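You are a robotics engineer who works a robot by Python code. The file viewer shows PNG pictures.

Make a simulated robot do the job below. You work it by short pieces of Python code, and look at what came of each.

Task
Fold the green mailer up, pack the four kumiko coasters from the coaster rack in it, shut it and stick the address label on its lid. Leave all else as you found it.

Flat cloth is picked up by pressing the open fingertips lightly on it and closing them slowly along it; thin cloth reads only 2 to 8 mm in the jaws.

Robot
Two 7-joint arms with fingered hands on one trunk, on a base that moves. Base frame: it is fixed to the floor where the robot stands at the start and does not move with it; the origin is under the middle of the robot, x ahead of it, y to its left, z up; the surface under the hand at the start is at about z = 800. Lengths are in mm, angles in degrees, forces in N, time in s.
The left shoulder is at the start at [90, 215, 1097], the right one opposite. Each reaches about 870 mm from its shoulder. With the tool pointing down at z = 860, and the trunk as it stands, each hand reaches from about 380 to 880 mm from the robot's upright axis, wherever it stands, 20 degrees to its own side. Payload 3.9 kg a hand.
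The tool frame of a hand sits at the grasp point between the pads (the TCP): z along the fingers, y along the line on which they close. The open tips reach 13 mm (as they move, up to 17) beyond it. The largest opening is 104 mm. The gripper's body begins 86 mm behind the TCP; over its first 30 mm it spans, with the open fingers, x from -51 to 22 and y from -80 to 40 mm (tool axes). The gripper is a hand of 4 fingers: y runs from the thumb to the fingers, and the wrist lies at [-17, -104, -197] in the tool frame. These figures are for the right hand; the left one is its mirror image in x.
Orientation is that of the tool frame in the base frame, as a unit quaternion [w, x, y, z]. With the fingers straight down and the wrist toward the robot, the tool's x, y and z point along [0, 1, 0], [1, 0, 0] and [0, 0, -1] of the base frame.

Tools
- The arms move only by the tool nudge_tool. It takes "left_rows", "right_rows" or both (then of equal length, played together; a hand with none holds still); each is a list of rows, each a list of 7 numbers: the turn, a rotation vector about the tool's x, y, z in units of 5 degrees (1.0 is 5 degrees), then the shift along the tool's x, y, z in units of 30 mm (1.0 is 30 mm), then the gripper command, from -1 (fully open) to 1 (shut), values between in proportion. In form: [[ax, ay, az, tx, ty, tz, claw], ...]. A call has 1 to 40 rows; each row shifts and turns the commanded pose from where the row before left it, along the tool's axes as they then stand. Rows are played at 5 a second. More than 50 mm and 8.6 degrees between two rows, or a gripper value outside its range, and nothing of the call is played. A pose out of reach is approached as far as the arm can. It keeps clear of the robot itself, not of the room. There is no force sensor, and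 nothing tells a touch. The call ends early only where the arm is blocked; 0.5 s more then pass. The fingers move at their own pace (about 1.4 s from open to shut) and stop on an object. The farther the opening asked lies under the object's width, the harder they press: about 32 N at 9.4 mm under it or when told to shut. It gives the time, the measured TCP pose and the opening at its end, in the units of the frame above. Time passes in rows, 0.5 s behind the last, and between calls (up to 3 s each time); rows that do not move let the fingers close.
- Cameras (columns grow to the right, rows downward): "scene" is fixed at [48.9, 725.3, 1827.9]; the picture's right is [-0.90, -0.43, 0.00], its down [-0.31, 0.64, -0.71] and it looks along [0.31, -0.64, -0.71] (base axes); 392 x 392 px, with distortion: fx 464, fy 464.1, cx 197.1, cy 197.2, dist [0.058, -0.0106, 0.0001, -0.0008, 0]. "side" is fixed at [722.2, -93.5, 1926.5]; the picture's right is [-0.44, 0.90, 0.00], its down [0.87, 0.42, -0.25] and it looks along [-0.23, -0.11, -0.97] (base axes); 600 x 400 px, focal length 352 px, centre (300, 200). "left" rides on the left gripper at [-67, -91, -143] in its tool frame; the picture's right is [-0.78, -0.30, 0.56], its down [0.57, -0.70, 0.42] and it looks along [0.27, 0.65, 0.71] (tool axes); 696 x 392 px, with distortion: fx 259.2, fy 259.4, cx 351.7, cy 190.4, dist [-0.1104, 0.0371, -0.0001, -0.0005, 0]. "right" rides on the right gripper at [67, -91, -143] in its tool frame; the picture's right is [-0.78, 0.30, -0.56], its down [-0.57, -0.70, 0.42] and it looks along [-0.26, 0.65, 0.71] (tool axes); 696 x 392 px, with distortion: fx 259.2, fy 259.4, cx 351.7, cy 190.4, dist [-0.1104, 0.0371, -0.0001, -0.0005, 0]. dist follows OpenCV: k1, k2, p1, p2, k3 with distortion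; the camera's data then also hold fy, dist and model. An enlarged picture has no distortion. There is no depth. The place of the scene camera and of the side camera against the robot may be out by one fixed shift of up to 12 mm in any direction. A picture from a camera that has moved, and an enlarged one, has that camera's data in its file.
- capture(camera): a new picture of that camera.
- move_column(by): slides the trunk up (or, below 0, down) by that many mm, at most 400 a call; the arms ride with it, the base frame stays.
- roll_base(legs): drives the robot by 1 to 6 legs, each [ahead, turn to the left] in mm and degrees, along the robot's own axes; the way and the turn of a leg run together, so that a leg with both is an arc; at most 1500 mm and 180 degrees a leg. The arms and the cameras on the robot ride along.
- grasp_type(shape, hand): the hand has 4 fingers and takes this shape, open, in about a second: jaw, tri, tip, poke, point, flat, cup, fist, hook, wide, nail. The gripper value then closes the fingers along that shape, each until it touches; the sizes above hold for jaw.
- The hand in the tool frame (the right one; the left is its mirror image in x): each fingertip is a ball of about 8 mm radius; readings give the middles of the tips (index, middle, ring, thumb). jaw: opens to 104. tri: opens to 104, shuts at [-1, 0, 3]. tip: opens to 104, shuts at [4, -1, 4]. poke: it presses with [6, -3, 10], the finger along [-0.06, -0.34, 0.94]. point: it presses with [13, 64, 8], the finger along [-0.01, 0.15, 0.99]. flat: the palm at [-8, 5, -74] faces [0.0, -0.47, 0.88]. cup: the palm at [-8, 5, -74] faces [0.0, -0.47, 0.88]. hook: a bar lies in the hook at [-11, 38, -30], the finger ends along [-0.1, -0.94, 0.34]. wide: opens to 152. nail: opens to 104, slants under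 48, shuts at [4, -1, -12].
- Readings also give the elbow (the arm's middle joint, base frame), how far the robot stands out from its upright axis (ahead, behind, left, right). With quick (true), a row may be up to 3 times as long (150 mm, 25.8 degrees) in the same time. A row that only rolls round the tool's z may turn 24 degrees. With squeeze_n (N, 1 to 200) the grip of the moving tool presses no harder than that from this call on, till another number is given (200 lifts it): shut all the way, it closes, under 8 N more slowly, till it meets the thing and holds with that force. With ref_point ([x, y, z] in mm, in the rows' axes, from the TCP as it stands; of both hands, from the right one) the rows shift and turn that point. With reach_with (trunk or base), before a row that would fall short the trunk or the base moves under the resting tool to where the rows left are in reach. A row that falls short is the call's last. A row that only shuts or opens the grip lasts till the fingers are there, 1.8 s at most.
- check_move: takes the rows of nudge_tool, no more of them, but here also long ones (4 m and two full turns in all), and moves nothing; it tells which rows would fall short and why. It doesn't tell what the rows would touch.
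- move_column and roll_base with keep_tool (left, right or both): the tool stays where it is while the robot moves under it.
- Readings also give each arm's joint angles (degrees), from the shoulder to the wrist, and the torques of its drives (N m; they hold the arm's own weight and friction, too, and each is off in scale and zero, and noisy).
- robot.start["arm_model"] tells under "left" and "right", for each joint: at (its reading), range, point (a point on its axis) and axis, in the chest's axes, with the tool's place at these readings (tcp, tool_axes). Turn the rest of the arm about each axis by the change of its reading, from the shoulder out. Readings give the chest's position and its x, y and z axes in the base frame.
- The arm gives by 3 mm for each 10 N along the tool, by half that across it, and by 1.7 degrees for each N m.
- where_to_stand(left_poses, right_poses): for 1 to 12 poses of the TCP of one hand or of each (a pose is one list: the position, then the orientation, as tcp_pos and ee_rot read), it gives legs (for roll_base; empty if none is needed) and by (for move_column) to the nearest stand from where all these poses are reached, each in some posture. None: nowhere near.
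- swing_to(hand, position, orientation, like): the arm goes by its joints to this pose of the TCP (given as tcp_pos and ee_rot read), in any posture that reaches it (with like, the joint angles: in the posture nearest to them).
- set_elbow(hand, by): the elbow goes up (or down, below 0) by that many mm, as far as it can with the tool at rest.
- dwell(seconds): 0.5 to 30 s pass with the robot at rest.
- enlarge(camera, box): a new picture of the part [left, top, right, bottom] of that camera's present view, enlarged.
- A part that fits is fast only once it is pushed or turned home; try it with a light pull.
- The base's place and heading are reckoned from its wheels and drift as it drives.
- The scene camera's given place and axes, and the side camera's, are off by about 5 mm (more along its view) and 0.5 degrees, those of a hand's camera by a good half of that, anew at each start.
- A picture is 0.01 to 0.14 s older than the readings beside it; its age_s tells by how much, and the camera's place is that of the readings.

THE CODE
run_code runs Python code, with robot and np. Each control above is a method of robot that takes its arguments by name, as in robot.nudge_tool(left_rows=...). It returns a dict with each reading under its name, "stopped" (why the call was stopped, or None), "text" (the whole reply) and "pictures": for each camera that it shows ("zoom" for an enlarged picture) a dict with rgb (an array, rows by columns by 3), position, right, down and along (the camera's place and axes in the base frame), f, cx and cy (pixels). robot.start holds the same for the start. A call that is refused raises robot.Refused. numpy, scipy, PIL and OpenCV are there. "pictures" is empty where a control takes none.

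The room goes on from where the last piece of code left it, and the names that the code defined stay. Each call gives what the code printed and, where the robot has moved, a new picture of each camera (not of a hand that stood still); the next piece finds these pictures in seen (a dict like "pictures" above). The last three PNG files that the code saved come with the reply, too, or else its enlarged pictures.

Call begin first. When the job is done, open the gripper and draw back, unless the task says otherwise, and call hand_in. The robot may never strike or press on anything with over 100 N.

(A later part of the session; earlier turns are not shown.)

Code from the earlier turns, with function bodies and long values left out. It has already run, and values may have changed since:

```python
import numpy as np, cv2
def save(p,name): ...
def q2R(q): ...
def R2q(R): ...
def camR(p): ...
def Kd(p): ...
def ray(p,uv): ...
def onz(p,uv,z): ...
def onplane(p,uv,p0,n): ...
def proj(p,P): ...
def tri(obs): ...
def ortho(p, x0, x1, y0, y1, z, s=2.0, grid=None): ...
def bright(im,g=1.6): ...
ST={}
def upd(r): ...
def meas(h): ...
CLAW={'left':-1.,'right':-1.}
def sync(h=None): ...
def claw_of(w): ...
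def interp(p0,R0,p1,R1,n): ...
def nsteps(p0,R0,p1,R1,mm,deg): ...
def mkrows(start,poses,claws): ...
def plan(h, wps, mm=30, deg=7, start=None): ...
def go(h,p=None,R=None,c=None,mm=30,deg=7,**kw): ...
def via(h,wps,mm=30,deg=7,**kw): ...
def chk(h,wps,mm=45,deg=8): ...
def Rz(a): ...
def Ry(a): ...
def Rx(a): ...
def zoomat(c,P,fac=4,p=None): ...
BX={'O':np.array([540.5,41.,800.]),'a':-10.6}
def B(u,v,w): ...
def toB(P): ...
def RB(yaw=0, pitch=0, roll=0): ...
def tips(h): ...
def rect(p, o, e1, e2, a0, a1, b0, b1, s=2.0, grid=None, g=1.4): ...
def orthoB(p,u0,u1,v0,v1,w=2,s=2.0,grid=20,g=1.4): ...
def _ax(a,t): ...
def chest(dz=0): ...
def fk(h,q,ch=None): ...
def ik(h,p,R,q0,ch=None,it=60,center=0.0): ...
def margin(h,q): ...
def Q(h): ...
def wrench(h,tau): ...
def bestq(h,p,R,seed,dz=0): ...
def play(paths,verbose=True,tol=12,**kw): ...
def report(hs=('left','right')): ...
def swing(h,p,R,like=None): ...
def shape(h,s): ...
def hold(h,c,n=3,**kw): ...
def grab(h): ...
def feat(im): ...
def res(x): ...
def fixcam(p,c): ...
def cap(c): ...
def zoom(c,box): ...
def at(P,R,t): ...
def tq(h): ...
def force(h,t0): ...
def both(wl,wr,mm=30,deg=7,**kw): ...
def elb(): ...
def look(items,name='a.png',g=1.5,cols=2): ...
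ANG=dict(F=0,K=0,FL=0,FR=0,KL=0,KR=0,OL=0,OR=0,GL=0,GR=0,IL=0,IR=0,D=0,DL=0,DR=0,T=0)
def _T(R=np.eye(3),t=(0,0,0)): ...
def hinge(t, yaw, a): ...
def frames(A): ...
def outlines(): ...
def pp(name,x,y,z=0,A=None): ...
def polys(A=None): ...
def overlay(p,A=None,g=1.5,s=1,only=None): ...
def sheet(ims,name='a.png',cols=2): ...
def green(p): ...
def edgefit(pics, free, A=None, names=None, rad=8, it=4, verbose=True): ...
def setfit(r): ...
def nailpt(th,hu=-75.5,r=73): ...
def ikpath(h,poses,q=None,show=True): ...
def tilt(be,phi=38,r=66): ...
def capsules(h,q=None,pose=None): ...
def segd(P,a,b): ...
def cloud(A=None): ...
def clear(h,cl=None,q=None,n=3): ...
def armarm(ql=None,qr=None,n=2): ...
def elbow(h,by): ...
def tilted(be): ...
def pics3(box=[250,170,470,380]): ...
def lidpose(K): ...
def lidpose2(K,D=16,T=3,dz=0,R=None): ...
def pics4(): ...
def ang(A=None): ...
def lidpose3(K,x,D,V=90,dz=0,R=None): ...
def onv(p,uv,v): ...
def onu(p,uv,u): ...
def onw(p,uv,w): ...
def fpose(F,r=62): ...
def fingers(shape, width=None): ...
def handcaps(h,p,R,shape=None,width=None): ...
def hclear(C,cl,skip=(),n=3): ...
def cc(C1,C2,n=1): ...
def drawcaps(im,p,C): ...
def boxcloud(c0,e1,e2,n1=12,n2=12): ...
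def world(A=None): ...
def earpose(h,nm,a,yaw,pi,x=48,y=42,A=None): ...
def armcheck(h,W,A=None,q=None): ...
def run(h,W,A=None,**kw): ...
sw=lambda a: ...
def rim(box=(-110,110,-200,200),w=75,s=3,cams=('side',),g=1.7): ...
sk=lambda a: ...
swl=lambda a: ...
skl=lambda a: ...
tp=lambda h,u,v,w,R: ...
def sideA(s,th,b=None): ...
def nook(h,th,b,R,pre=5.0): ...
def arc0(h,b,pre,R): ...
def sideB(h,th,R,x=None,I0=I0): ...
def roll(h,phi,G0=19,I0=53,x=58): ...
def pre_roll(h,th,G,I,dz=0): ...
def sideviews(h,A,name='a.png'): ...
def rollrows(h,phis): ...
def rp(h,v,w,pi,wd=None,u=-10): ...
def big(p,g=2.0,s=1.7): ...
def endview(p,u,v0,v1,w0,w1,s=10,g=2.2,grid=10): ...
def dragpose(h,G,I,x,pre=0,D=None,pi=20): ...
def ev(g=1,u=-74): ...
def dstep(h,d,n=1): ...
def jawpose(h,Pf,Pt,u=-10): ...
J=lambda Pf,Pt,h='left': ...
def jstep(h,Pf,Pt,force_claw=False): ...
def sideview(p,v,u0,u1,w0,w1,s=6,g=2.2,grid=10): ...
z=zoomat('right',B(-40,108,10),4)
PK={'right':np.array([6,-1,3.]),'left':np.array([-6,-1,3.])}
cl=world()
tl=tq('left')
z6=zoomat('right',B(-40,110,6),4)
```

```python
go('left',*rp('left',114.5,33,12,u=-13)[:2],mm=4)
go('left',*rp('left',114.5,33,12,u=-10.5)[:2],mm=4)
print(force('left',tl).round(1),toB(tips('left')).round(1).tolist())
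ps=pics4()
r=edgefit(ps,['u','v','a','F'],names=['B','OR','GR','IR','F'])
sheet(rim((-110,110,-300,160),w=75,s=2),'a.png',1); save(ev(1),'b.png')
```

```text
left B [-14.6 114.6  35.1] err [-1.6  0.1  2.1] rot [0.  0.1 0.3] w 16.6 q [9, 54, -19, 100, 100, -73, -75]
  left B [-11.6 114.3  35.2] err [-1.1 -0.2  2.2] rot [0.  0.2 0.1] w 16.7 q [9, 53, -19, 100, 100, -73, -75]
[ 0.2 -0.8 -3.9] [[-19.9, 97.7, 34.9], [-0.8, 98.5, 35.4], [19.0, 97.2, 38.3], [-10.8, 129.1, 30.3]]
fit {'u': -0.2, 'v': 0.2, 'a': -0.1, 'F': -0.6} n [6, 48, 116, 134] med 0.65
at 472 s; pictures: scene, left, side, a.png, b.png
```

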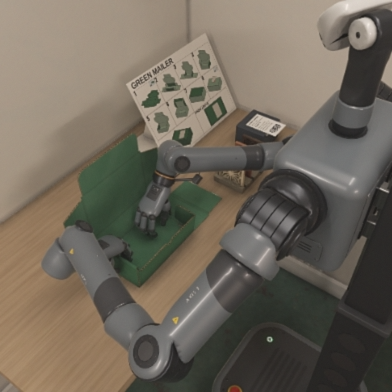

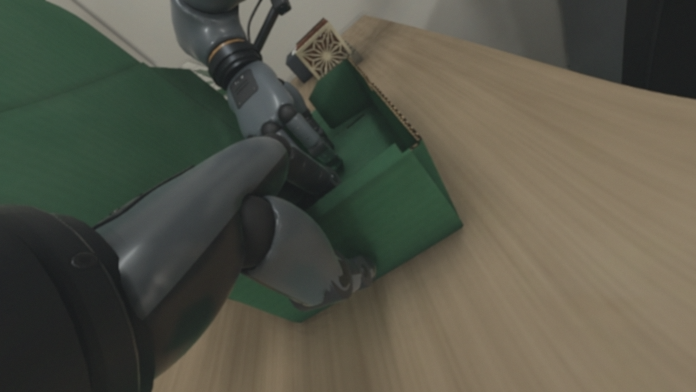

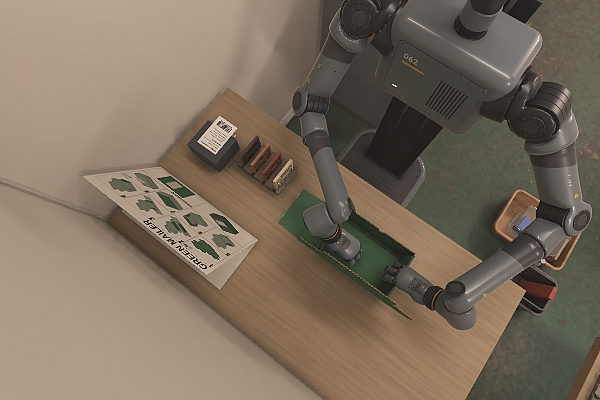

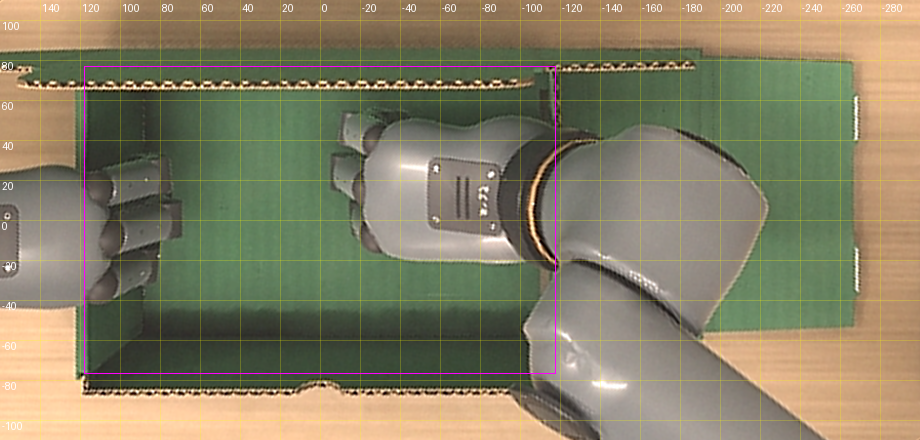

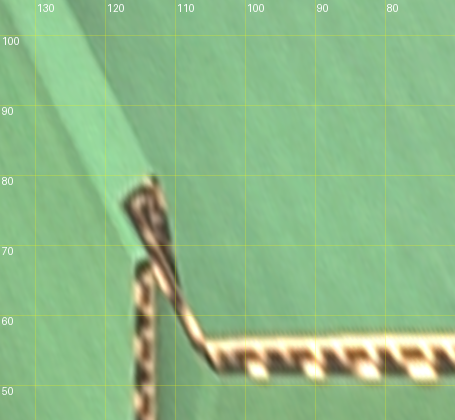

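```python
Rl=RB(-90,12,-12); pl=B(-8.5,114.5,35)
go('left',pl,Rl,mm=3,deg=2)
print(force('left',tl).round(1),toB(tips('left')).round(1).tolist())
CL=handcaps('left',*meas('left'),'jaw',16)
for yaw,pi in ((30,25),(30,30),(40,28),(20,28)):
    R=RB(yaw,pi);p=at(B(-55,116,90),R,PK['right'])
    q,e=ik('right',p,R,Q('right'),None,80,0.15);C=handcaps('right',p,R,'poke')
    print(yaw,pi,'e',round(e),q.round(),cc(C,CL),armarm(None,q,1))
W=[(B(5,-60,30),RB(90,0)),(B(-10,-55,125),RB(85,10))]
run('right',W,mm=25)
sheet([ev(1)],'b.png',1)
```

```text
left B [-10.8 114.6  36.1] err [-2.3  0.1  1.1] rot [-0.1  0.1  0.2] w 16.7 q [19, 50, -23, 89, 104, -84, -71]
[-0.6 -1.4 -7.1] [[-19.5, 99.0, 36.9], [-0.8, 98.3, 34.2], [19.1, 96.2, 33.0], [-11.6, 128.5, 30.1]]
30 25 e 0 [ 19.   1. -73.  92. -34. -59.  63.] [(11, 'M0', 'I0')] [(44, 'b1', 'b2')]
30 30 e 0 [ 15.   1. -72.  91. -43. -53.  66.] [(14, 'M0', 'I0')] [(48, 'b1', 'b2')]
40 28 e 0 [ 16.   4. -70.  95. -30. -46.  53.] [(9, 'R0', 'I0')] [(41, 'b1', 'b2')]
20 28 e 0 [ 17.  -3. -74.  87. -45. -65.  73.] [(15, 'M0', 'I0')] [(51, 'b1', 'b2')]
arm right margin 32 [(40, 'wr', 'DR'), (102, 'wr', 'T')]
  right B [ -8.5 -57.2 127.3] err [ 1.5 -2.2  2.3] rot [-0.3  0.1 -0.3] w 27.4 q [23, 17, -35, 112, 55, -77, -30]
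at 475 s; pictures: scene, right, left, side, b.png
```

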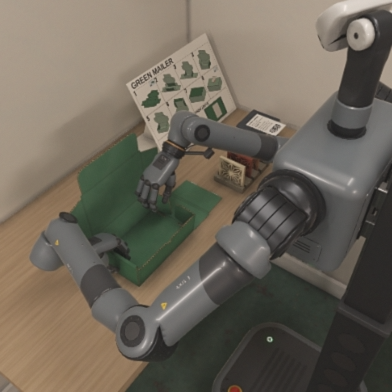

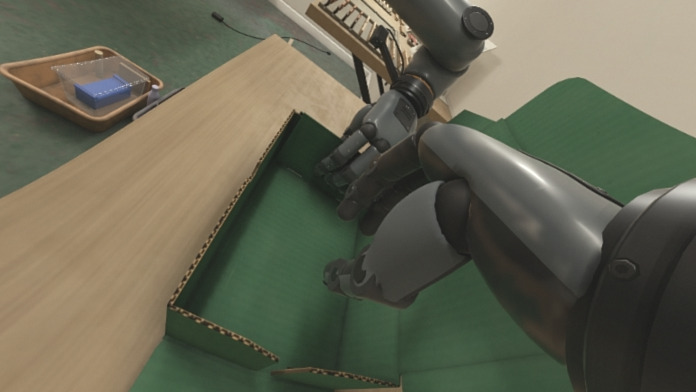

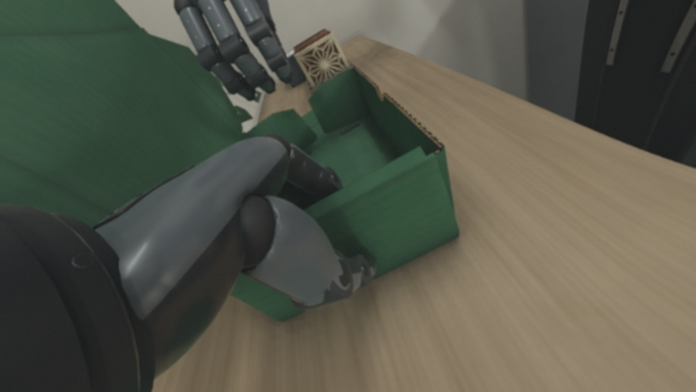

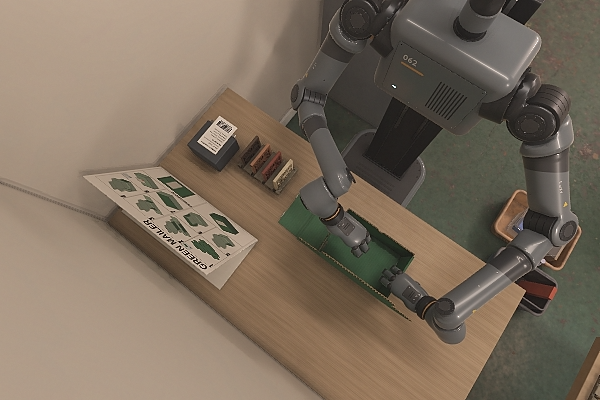

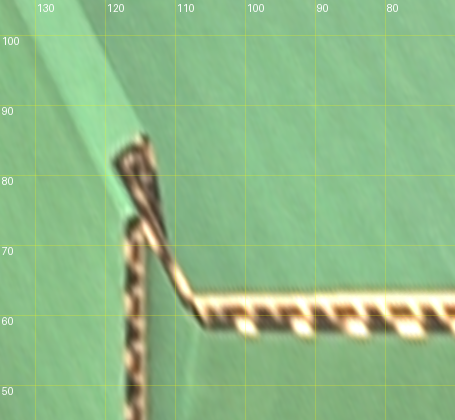

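```python
shape('right','poke')
print(np.round(ST['right_fingertips'],1).tolist())
Rp=RB(30,26)
W=[(B(-50,0,140),RB(55,20)),(at(B(-55,105,130),Rp,PK['right']),Rp),(at(B(-55,115,104),Rp,PK['right']),Rp)]
run('right',W,mm=25,squeeze_n=200)
print(toB(tips('right')).round(1).tolist())
ps=look([('left',(-55,116,85),3),('right',(-55,116,85),3),('side',(-50,110,85),6),('scene',(-55,116,85),6)],'a.png',g=1.8)
```

```text
[[6.5, -5.9, 0.9], [-10.8, -3.0, -44.3], [-29.6, -7.6, -49.7], [17.1, 2.0, -33.6]]
arm right margin 20 [(103, 'upper', 'table'), (104, 'upper', 'table')]
  right B [-50.4 107.7 106.8] err [ 2.  -1.8 -0.3] rot [-0.2  0.2 -0.1] w 0.0 q [16, -1, -71, 94, -36, -58, 58]
[[-62.9, 107.5, 101.9], [-64.4, 86.7, 146.2], [-61.1, 68.0, 152.9], [-72.8, 114.1, 136.7]]
at 480 s; pictures: scene, right, side, a.png
```

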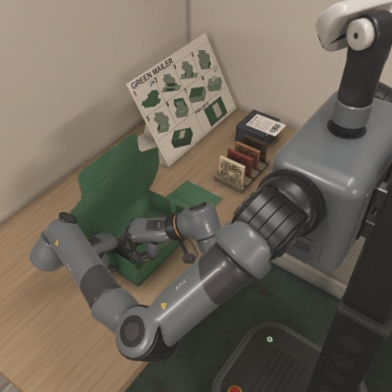

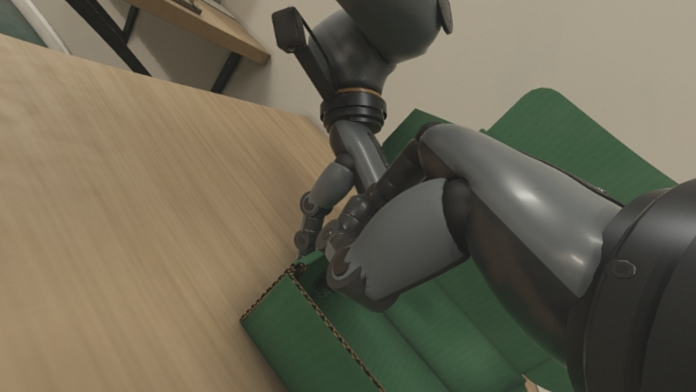

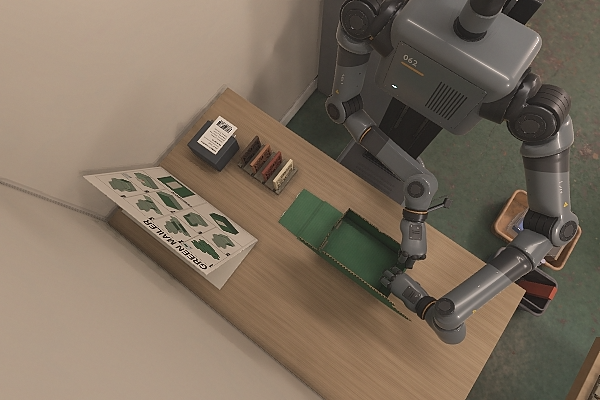

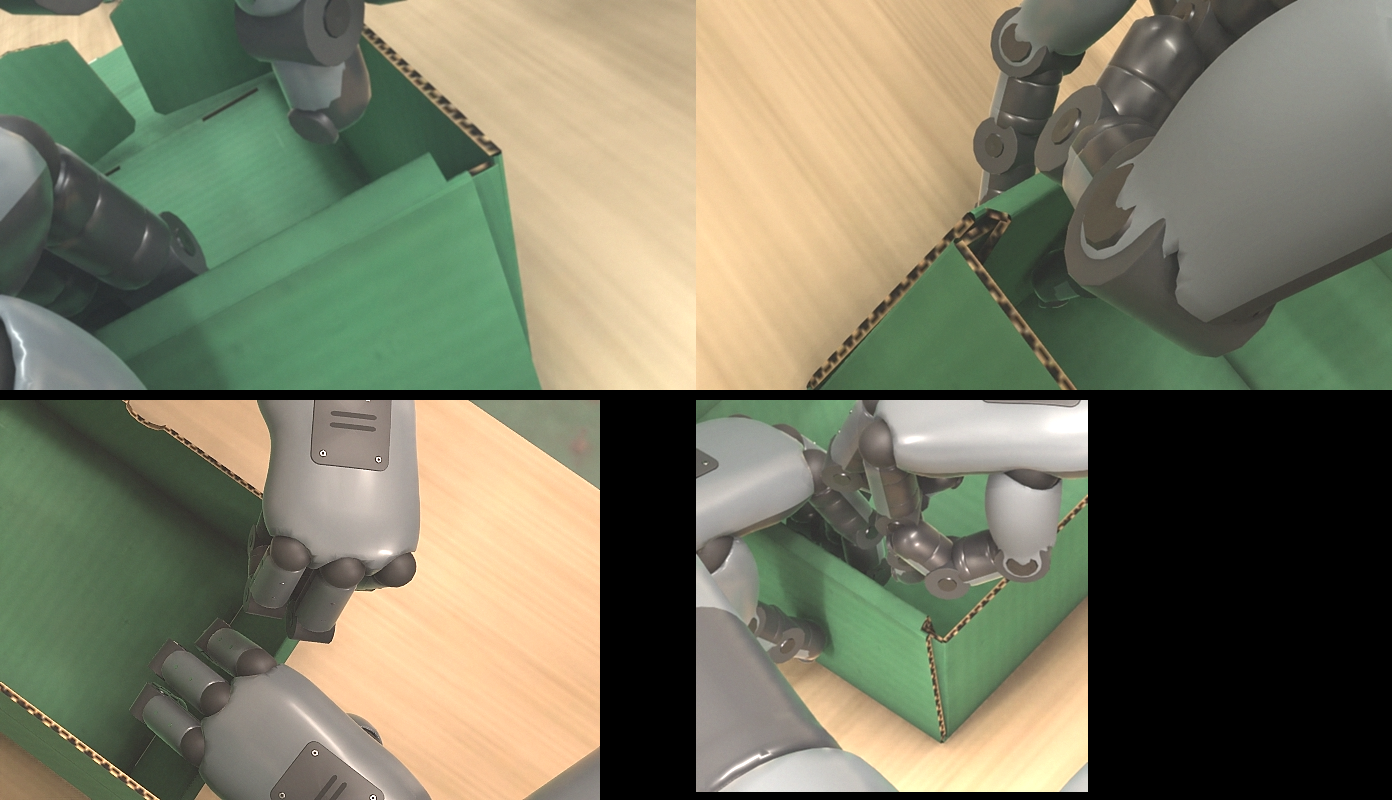

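```python
print(np.round(ST['right_fingertips'],1).tolist(),CLAW)
hold('right',-1,4); print(np.round(ST['right_fingertips'],1).tolist())
zl,zr,zs,zc=ps
# ridge front corner (apex) from left, right, scene
print(toB(tri([(zl,(430,153)),(zr,(1009-696,214)),(zc,(930-696,620-400))])[0]) if isinstance(tri([(zl,(430,153)),(zr,(313,214))]),tuple) else toB(tri([(zl,(430,153)),(zr,(1009-696,214)),(zc,(930-696,620-400))])))
```

```text
[[6.0, -12.0, -0.4], [-11.4, -3.3, -45.3], [-29.3, -6.2, -54.1], [16.6, -1.6, -34.0]] {'left': 1.0, 'right': -1.0}
  right B [-50.  107.4 107.1] err [ 2.3 -2.2 -0. ] rot [-0.2  0.2 -0.1] w 0.0 q [16, -1, -71, 94, -36, -58, 58]
[[6.0, -12.0, -0.4], [-11.4, -3.3, -45.3], [-29.3, -6.2, -54.1], [16.6, -1.6, -34.0]]
[-74.1 115.3  84.4]
at 481 s; pictures: scene, side
```

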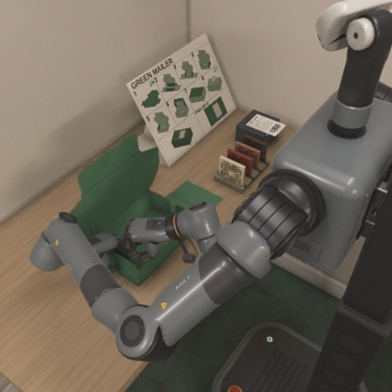

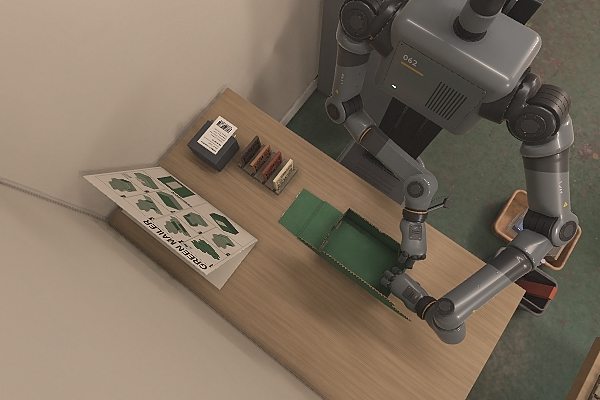

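```python
r=robot.grasp_type(shape='poke',hand='right'); upd(r); print(r['text'][:300]); print(np.round(ST['right_fingertips'],1).tolist())
upd(robot.dwell(seconds=1.0)); print(np.round(ST['right_fingertips'],1).tolist())
hold('right',-1,4); print(np.round(ST['right_fingertips'],1).tolist())
ps=look([('left',(-55,110,115),2),('scene',(-55,110,115),6)],'a.png',g=1.8)
```

```text
time_s: 481.5
left_tcp_pos: [551.3, 146.4, 835.8]
left_ee_rot: [0.095, 0.984, -0.1, -0.114]
left_gripper_width: 17.3
left_shape: jaw
left_fingertips: [[-8.1, 15.4, 4.3], [10.8, 15.6, 3.1], [30.6, 17.5, 0.5], [0.7, -14.7, 2.0]]
left_joint angles: [18.5, 50.5, -23.0, 89.2, 103.7, -83.8, -70.9]
left_jo
[[6.0, -12.0, -0.4], [-11.4, -3.3, -45.3], [-29.3, -6.2, -54.1], [16.6, -1.6, -34.0]]
[[6.0, -12.0, -0.4], [-11.4, -3.3, -45.3], [-29.3, -6.2, -54.1], [16.6, -1.6, -34.0]]
  right B [-50.1 107.4 107. ] err [ 2.2 -2.2 -0.1] rot [-0.2  0.2 -0.1] w 0.0 q [16, -1, -71, 94, -36, -58, 58]
[[6.0, -12.0, -0.4], [-11.4, -3.3, -45.3], [-29.3, -6.2, -54.1], [16.6, -1.6, -34.0]]
at 483 s; pictures: scene, side, a.png
```

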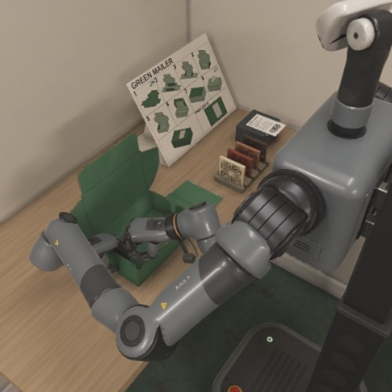

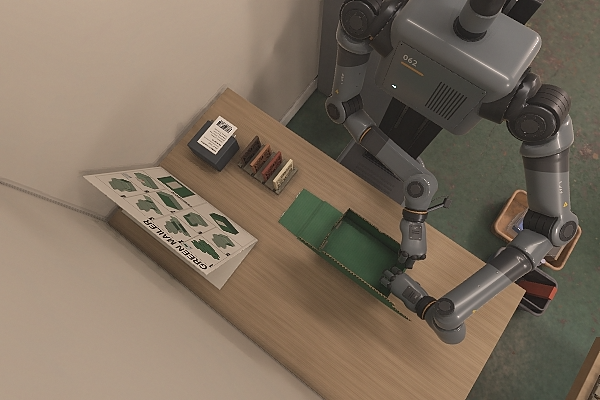

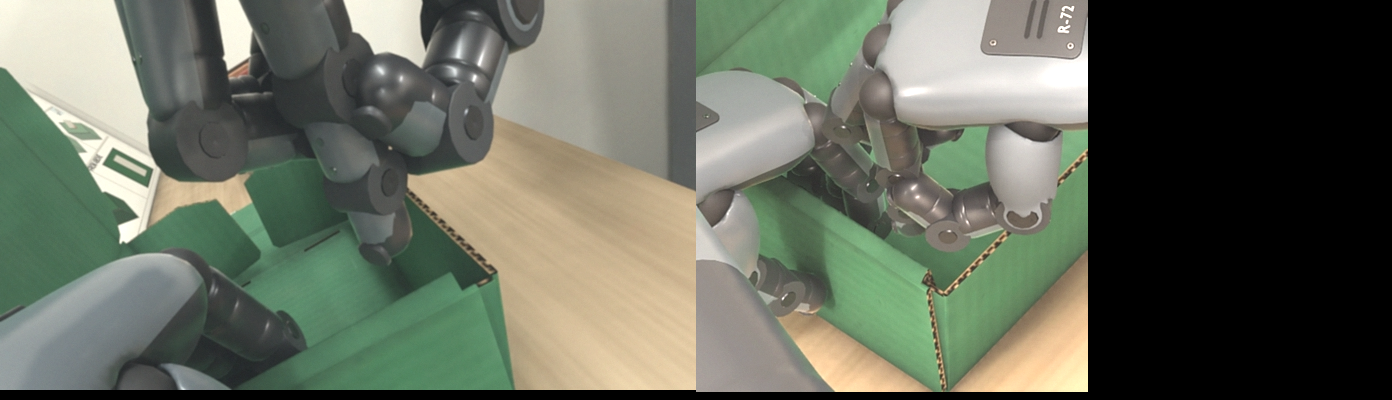

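```python
PK={'right':np.array([6,-12,-0.4]),'left':np.array([-6,-12,-0.4])}
CL=handcaps('left',*meas('left'),'jaw',16)
for yaw,pi,u in ((30,26,-58),(25,32,-60),(20,32,-60),(20,36,-60)):
    R=RB(yaw,pi);p=at(B(u,116,88),R,PK['right'])
    q,e=ik('right',p,R,Q('right'),None,80,0.15);C=handcaps('right',p,R,'poke')
    print(yaw,pi,'e',round(e),q.round(),cc(C,CL),armarm(None,q,1))
Rp=RB(22,32)
run('right',[(at(B(-61,117.5,100),Rp,PK['right']),Rp)],mm=8,deg=4)
print(toB(tips('right')).round(1).tolist())
ps=look([('left',(-55,116,100),2),('right',(-55,116,85),3),('side',(-50,110,85),6),('scene',(-55,116,85),6)],'a.png',g=1.8)
```

```text
30 26 e 0 [ 26.   3. -76.  91. -32. -60.  69.] [(4, 'M0', 'b1')] [(39, 'b1', 'b2')]
25 32 e 0 [ 21.   1. -77.  88. -45. -60.  76.] [(12, 'M0', 'b1')] [(49, 'b1', 'b2')]
20 32 e 0 [ 21.  -2. -77.  85. -47. -65.  79.] [(13, 'M0', 'b1')] [(51, 'b1', 'b2')]
20 36 e 0 [ 19.  -2. -77.  84. -54. -62.  82.] [(16, 'M0', 'b1')] [(55, 'b1', 'b2')]
arm right margin 21 [(96, 'fore0', 'table')]
  right B [-46.5 114.7 104.6] err [ 2.6 -1.2 -1.4] rot [-0.2  0.1 -0.1] w 0.0 q [18, -2, -74, 87, -48, -62, 74]
[[-58.4, 116.3, 98.6], [-67.1, 94.3, 141.4], [-67.0, 75.0, 147.4], [-71.2, 123.7, 131.7]]
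at 484 s; pictures: scene, right, side, a.png
```

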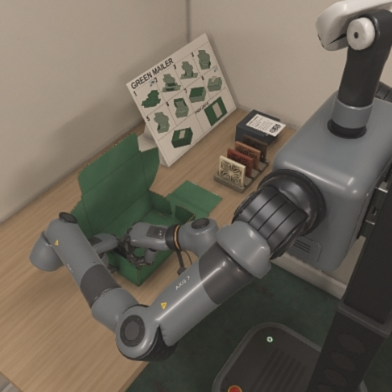

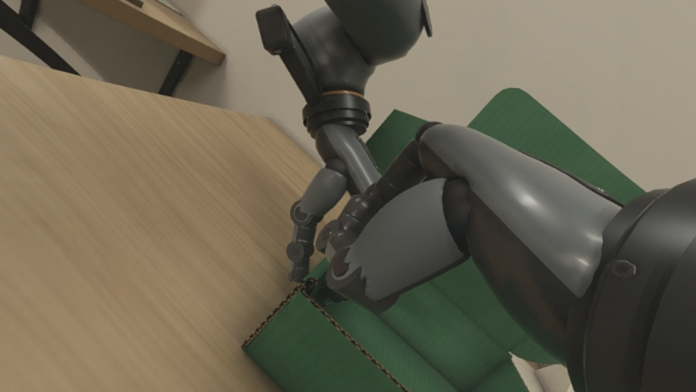

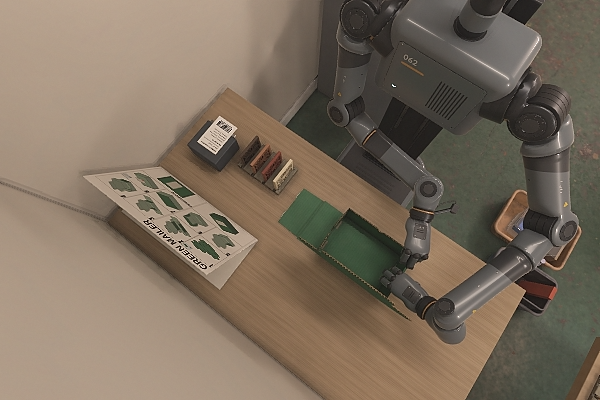

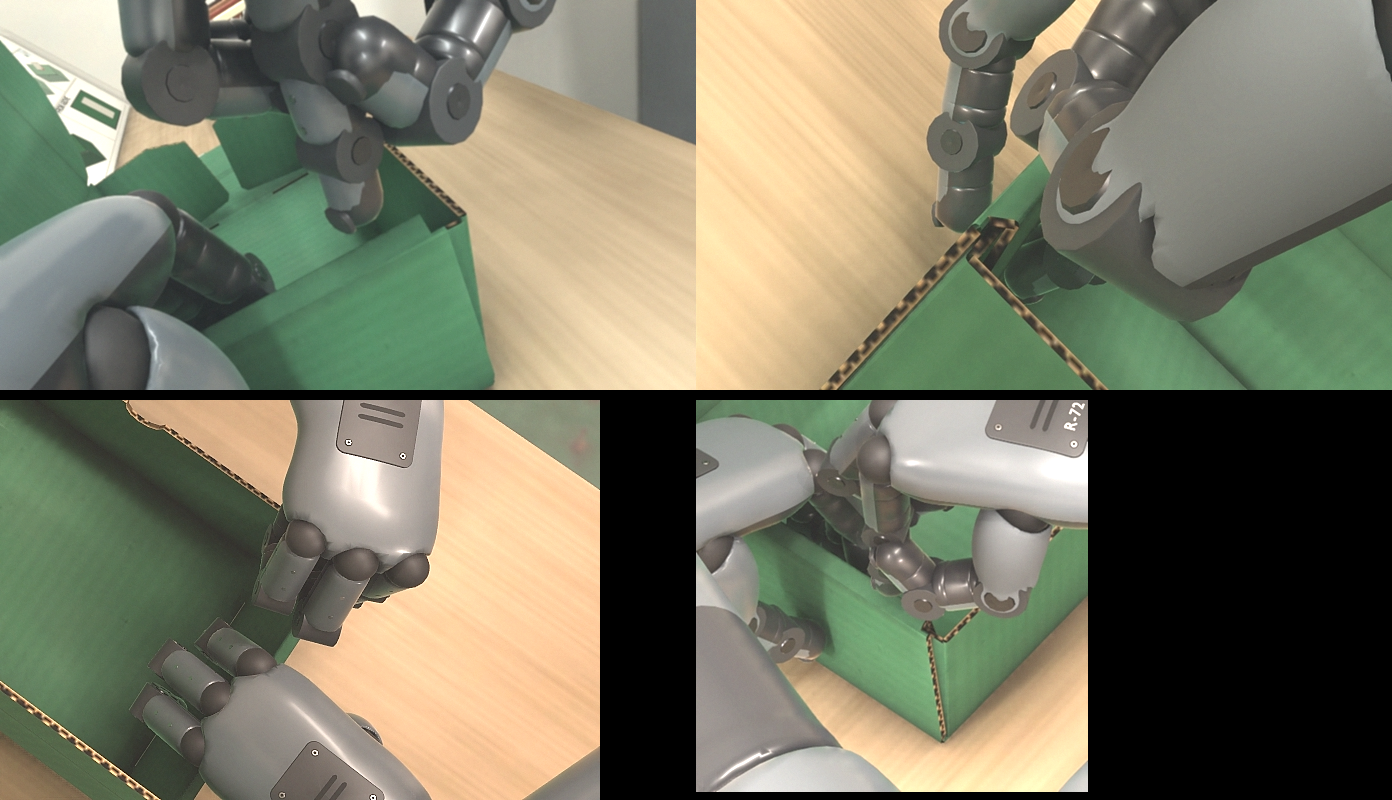

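```python
tr=tq('right'); ims=[]
for w in (93,88,83):
    go('right',at(B(-61,116.3,w),Rp,PK['right']),mm=3,verbose=False)
    print(w,force('right',tr).round(1),toB(tips('right'))[0].round(1),np.round(ST['right_fingertips'][0],1),'L',ST['left_gripper_width'],toB(tips('left'))[[1,3]].round(1).tolist())
    ims.append(bright(zoomat('right',B(-73,116,80),6)['rgb'],1.8))
ims.append(bright(zoomat('left',B(-60,116,85),4)['rgb'],1.8))
sheet(ims,'a.png',2)
```

```text
93 [-4.  -1.9  0.7] [-58.1 116.5  92. ] [  6.  -12.   -0.4] L 17.3 [[0.1, 97.3, 33.8], [-9.1, 125.6, 31.1]]
88 [-2.8 -0.9  2.9] [-57.3 115.3  88.9] [  6.2 -10.   -0.8] L 16.8 [[1.5, 97.6, 33.3], [-9.4, 127.2, 29.6]]
83 [-5.5 -3.2  9.1] [-57.8 116.2  90.6] [ 5.3 -6.5 -0.2] L 15.2 [[0.9, 98.9, 33.5], [-8.7, 127.4, 29.2]]
at 487 s; pictures: scene, right, side, a.png
```

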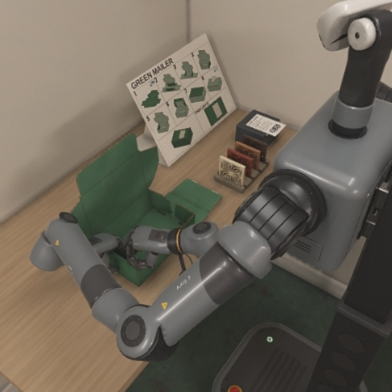

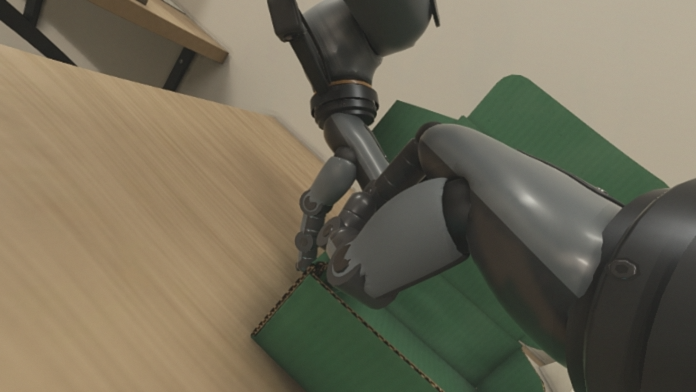

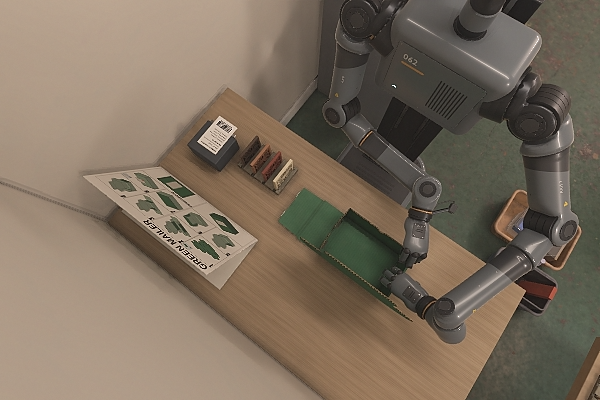

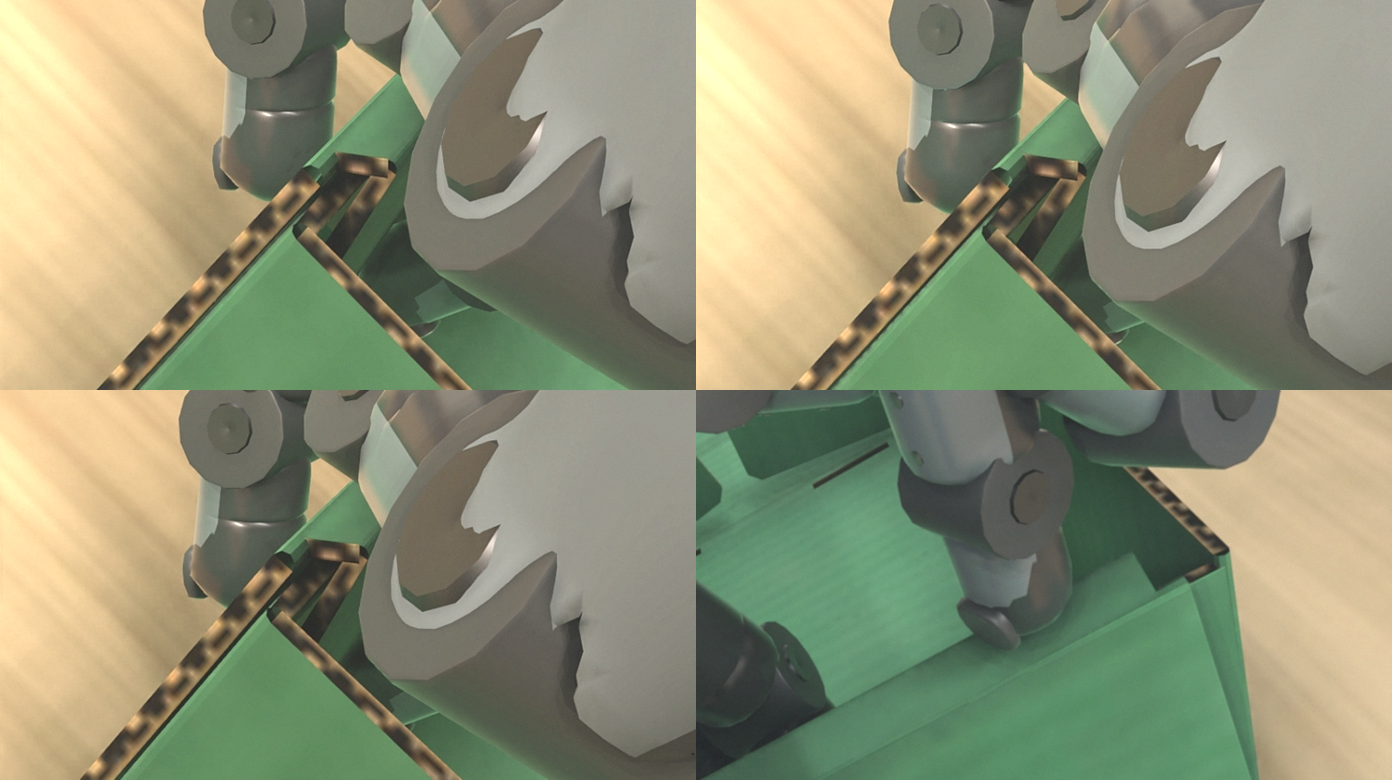

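```python
ims=[]
for w in (78,73,68):
    go('right',at(B(-61,116.3,w),Rp,PK['right']),mm=3,verbose=False,tol=25)
    F=force('right',tr)
    print(w,F.round(1),toB(tips('right'))[0].round(1),np.round(ST['right_fingertips'][0],1),'L',ST['left_gripper_width'],toB(tips('left'))[[1,3]].round(1).tolist())
    ims.append(bright(zoomat('right',B(-73,116,80),6)['rgb'],1.8))
    if F[2]>28: break
report(['right'])
ims.append(bright(zoomat('left',B(-60,116,85),3)['rgb'],1.8))
sheet(ims,'a.png',2)
```

```text
78 [-2.6  0.1  1.3] [-42.3 123.9  84.2] [7.5 7.8 5. ] L 15.2 [[0.9, 98.4, 33.3], [-8.1, 126.4, 30.9]]
73 [-1.2  3.2  2.8] [-47.6 121.6  76.6] [7.1 0.2 2.9] L 14.6 [[2.0, 99.6, 33.3], [-8.4, 124.8, 30.7]]
68 [-4.6 -1.2 10. ] [-49.9 120.3  77.5] [ 6.8 -1.   2.9] L 13.3 [[1.9, 99.6, 33.7], [-8.5, 124.8, 31.1]]
  right B [-47.9 113.7  80.5] err [ 1.2 -0.9  6.5] rot [0.1 0.2 0.1] w 0.0 q [21, -1, -77, 84, -47, -62, 80]
at 490 s; pictures: scene, right, side, a.png
```

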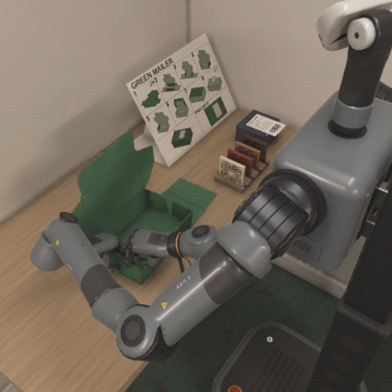

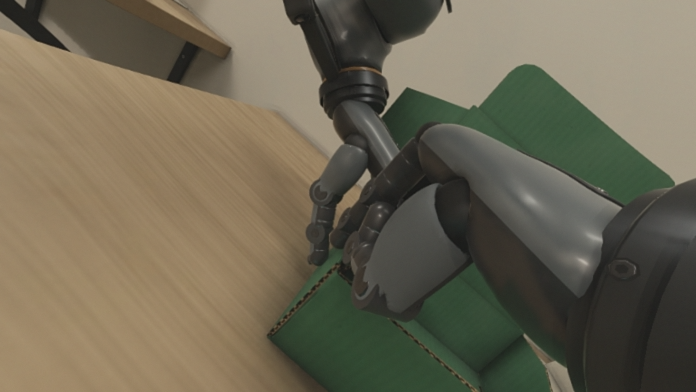

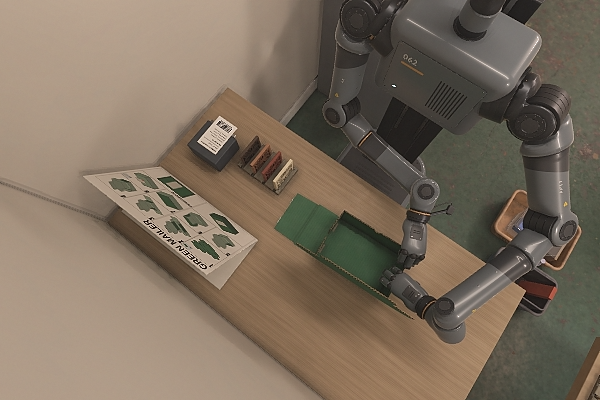

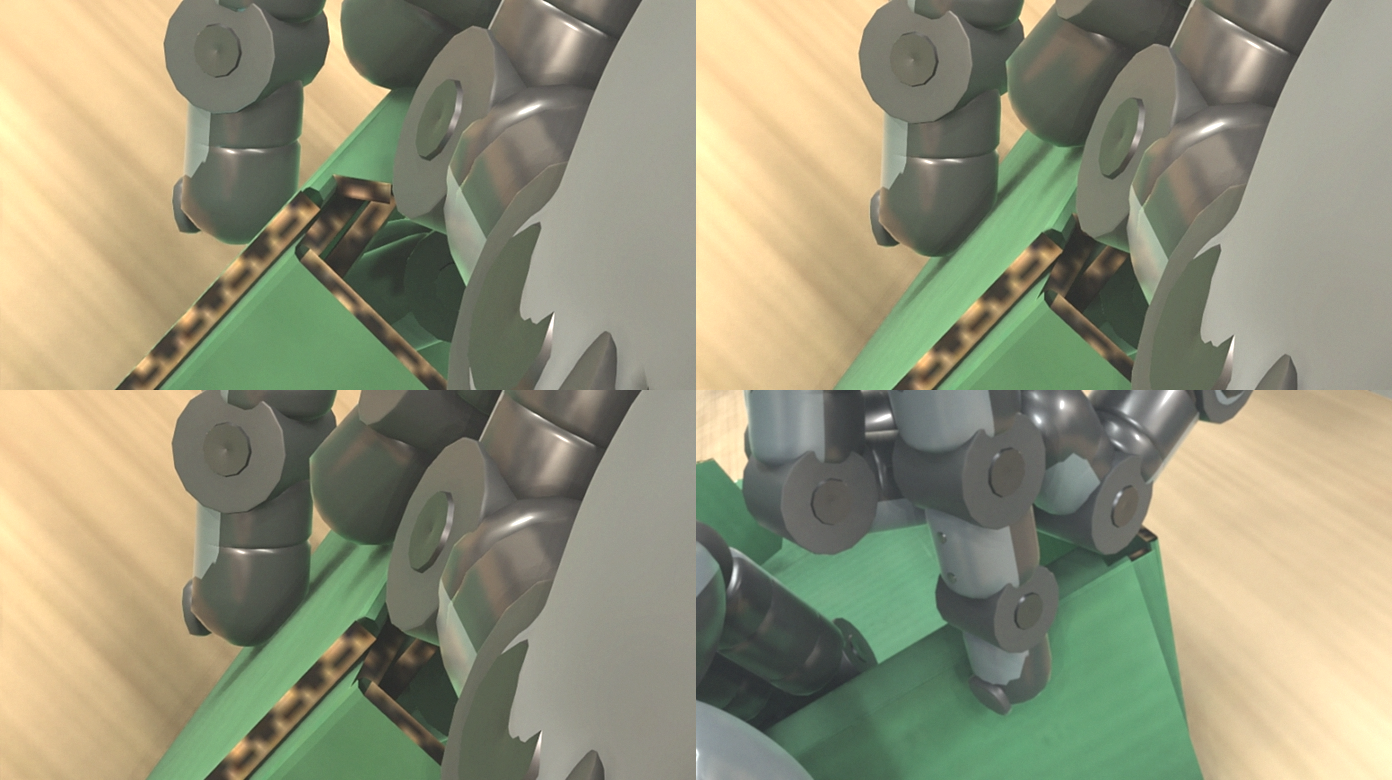

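```python
via('right',[(at(B(-62,119,90),Rp,PK['right']),Rp),(at(B(-70,117,115),Rp,PK['right']),Rp)],mm=8)
print(ST['left_gripper_width'],toB(tips('left')).round(1).tolist())
ps=pics4()
r=edgefit(ps,['u','v','a','F'],names=['B','OR','GR','IR','F'],rad=16,it=5)
sheet([bright(zoomat('right',B(-73,114,78),5)['rgb'],1.8),bright(zoomat('left',B(-60,116,70),3)['rgb'],1.8)],'b.png',2)
sheet(rim((-110,130,-300,160),w=75,s=2),'a.png',1)
```

```text
right B [-54.5 113.9 121.8] err [ 3.6 -1.4  0.8] rot [-0.3  0.3 -0. ] w 0.0 q [21, -1, -77, 91, -45, -66, 73]
13.3 [[-16.4, 101.3, 37.1], [2.7, 99.5, 33.9], [22.0, 96.1, 32.6], [-7.9, 125.4, 31.0]]
fit {'u': 8.3, 'v': -1.9, 'a': 2.9, 'F': 0.5} n [2, 18, 130, 105] med 0.42
at 491 s; pictures: scene, right, side, b.png, a.png
```

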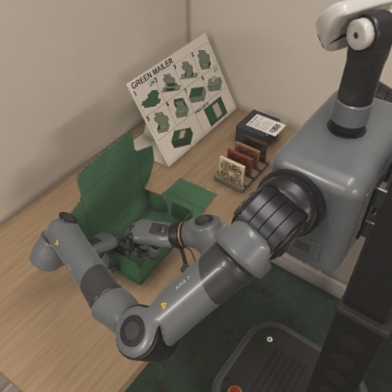

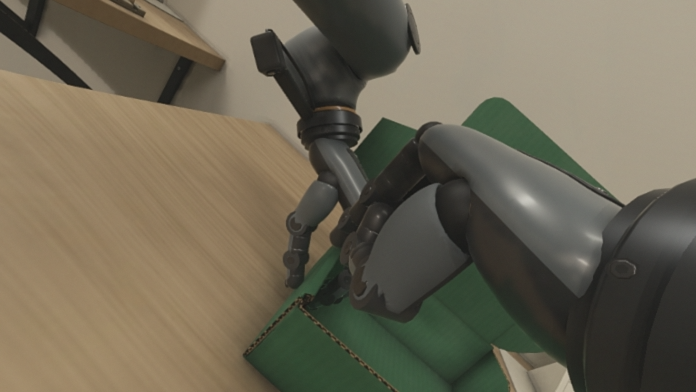

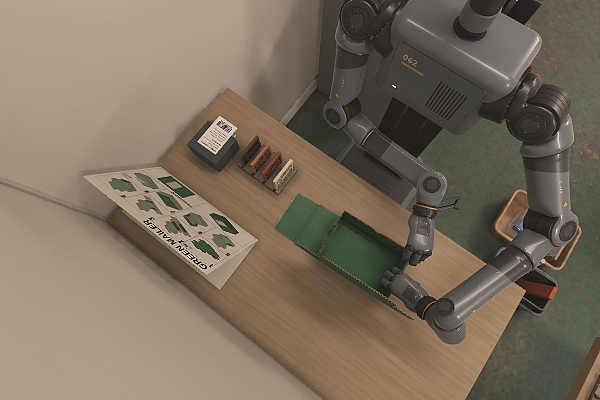

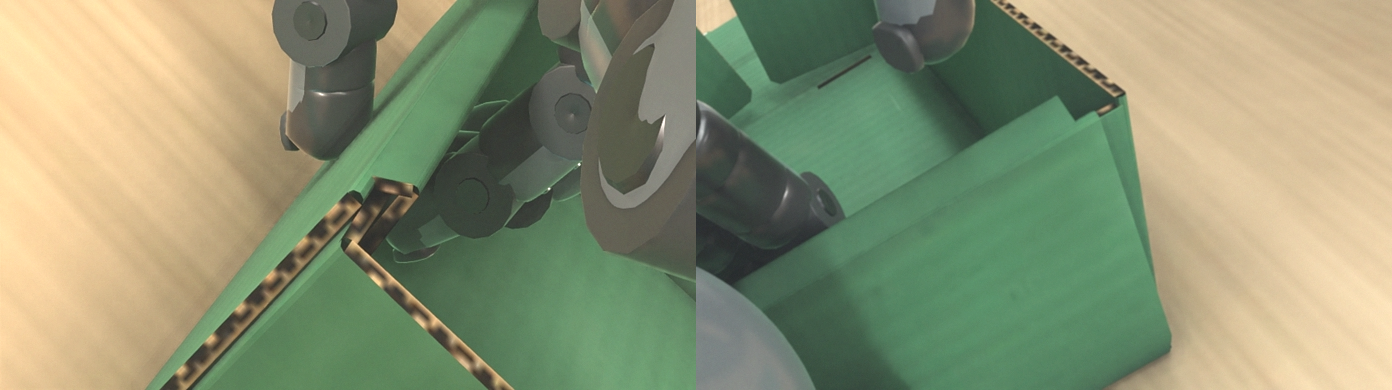

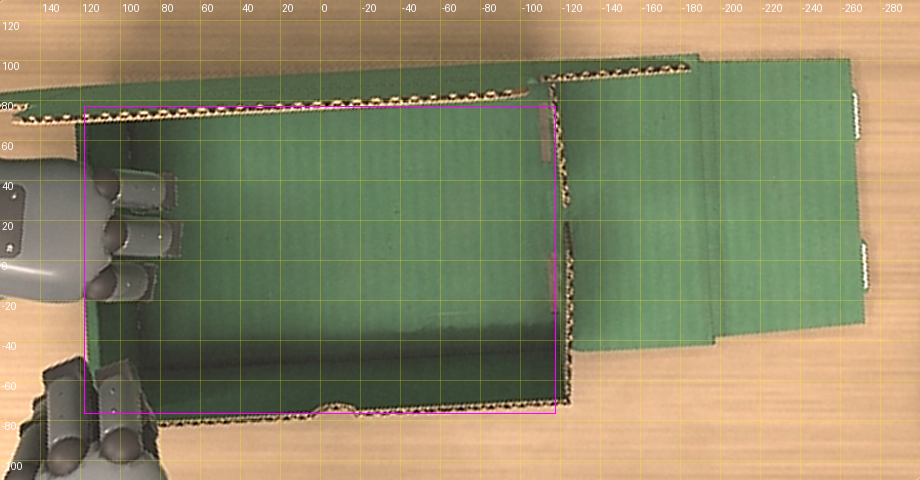

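```python
setfit(r); print(BX)
run('right',[(B(-50,20,140),RB(55,20)),(B(0,-45,125),RB(88,5)),(B(5,-50,40),RB(90,0))],mm=30)
ims=[bright(zoomat('right',B(-48,110,8),6)['rgb'],2.3)]
hold('left',1.0,6,squeeze_n=30)
print(toB(tips('left')).round(1).tolist())
z6=zoomat('right',B(-48,110,8),6);ims.append(bright(z6['rgb'],2.3))
sheet(ims,'a.png',2)
```

```text
{'O': array([548.1,  29.6, 800. ]), 'a': np.float64(-7.665582074840538)}
arm right margin 24 [(43, 'wr', 'DR'), (75, 'wr', 'T')]
  right B [  5.3 -53.6  39. ] err [ 0.3 -3.6 -1. ] rot [-0.1  0.4 -0. ] w 0.0 q [64, 36, -83, 95, 88, -40, -29]
  left B [-13.6 116.5  36.3] err [-2.7 -0.5  1.3] rot [-0.1  0.1  0.2] w 9.2 q [18, 51, -23, 90, 104, -84, -71]
[[-23.4, 105.1, 35.8], [-4.5, 103.1, 34.2], [16.4, 100.8, 33.6], [-11.5, 123.9, 33.7]]
at 497 s; pictures: scene, right, left, side, a.png
```

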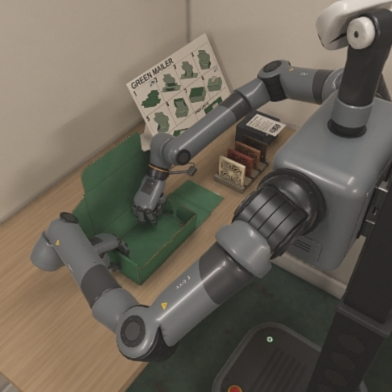

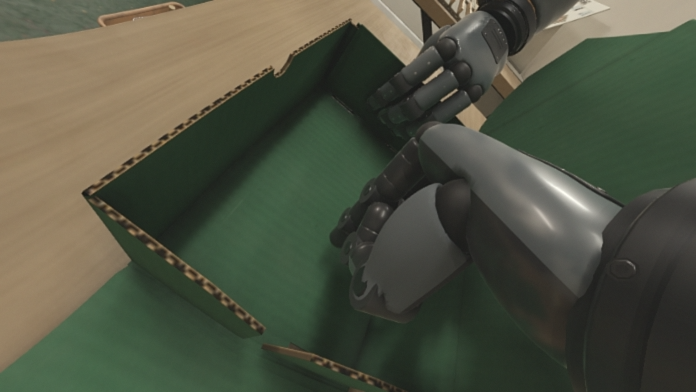

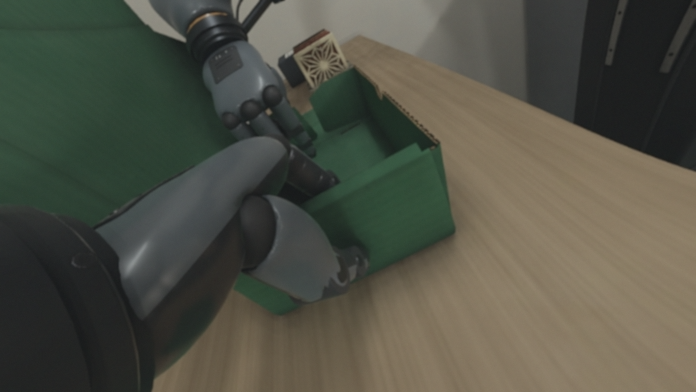

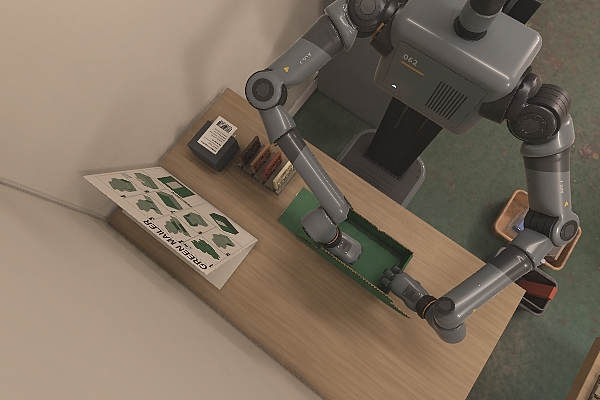

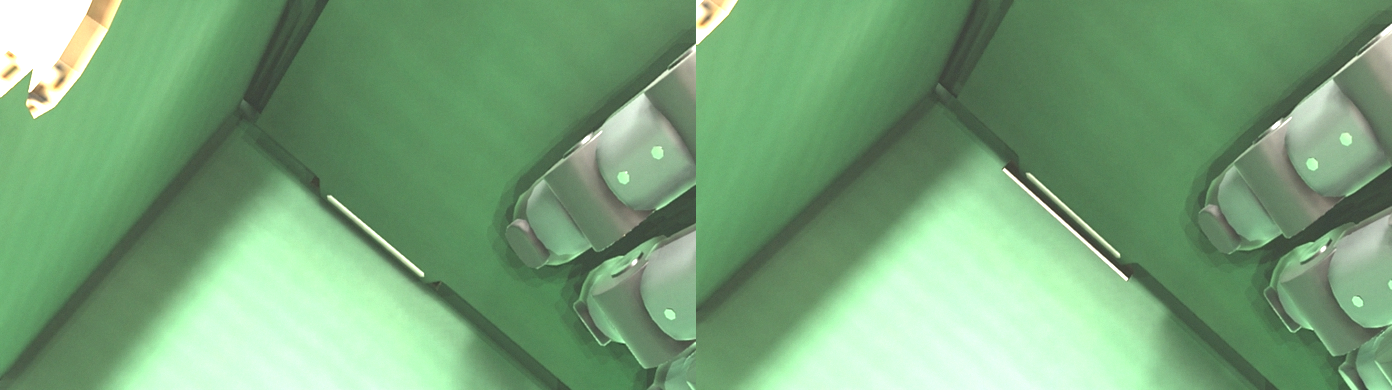

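```python
hold('left',1.0,4)
ims=[big(zoomat('right',B(-48,112,6),6),2.0,1)]
print(ST['left_gripper_width'])
hold('left',claw_of(22),5)
print(toB(tips('left')).round(1).tolist())
ims.append(big(zoomat('right',B(-48,112,6),6),2.0,1))
ims.append(big(zoomat('right',B(-65,114,75),6),2.0,1)); ims.append(ev(1))
sheet(ims,'a.png',2)
```

```text
left B [-13.4 116.6  36.2] err [-2.5 -0.4  1.2] rot [-0.1  0.1  0.2] w 9.1 q [18, 51, -23, 90, 104, -84, -71]
9.1
  left B [-13.5 116.5  36.4] err [-2.6 -0.5  1.4] rot [-0.1  0.1  0.2] w 22.5 q [18, 51, -23, 90, 104, -84, -71]
[[-22.9, 97.3, 38.2], [-5.2, 96.1, 34.6], [15.7, 95.8, 33.2], [-13.3, 135.7, 29.3]]
at 500 s; pictures: scene, left, side, a.png
```

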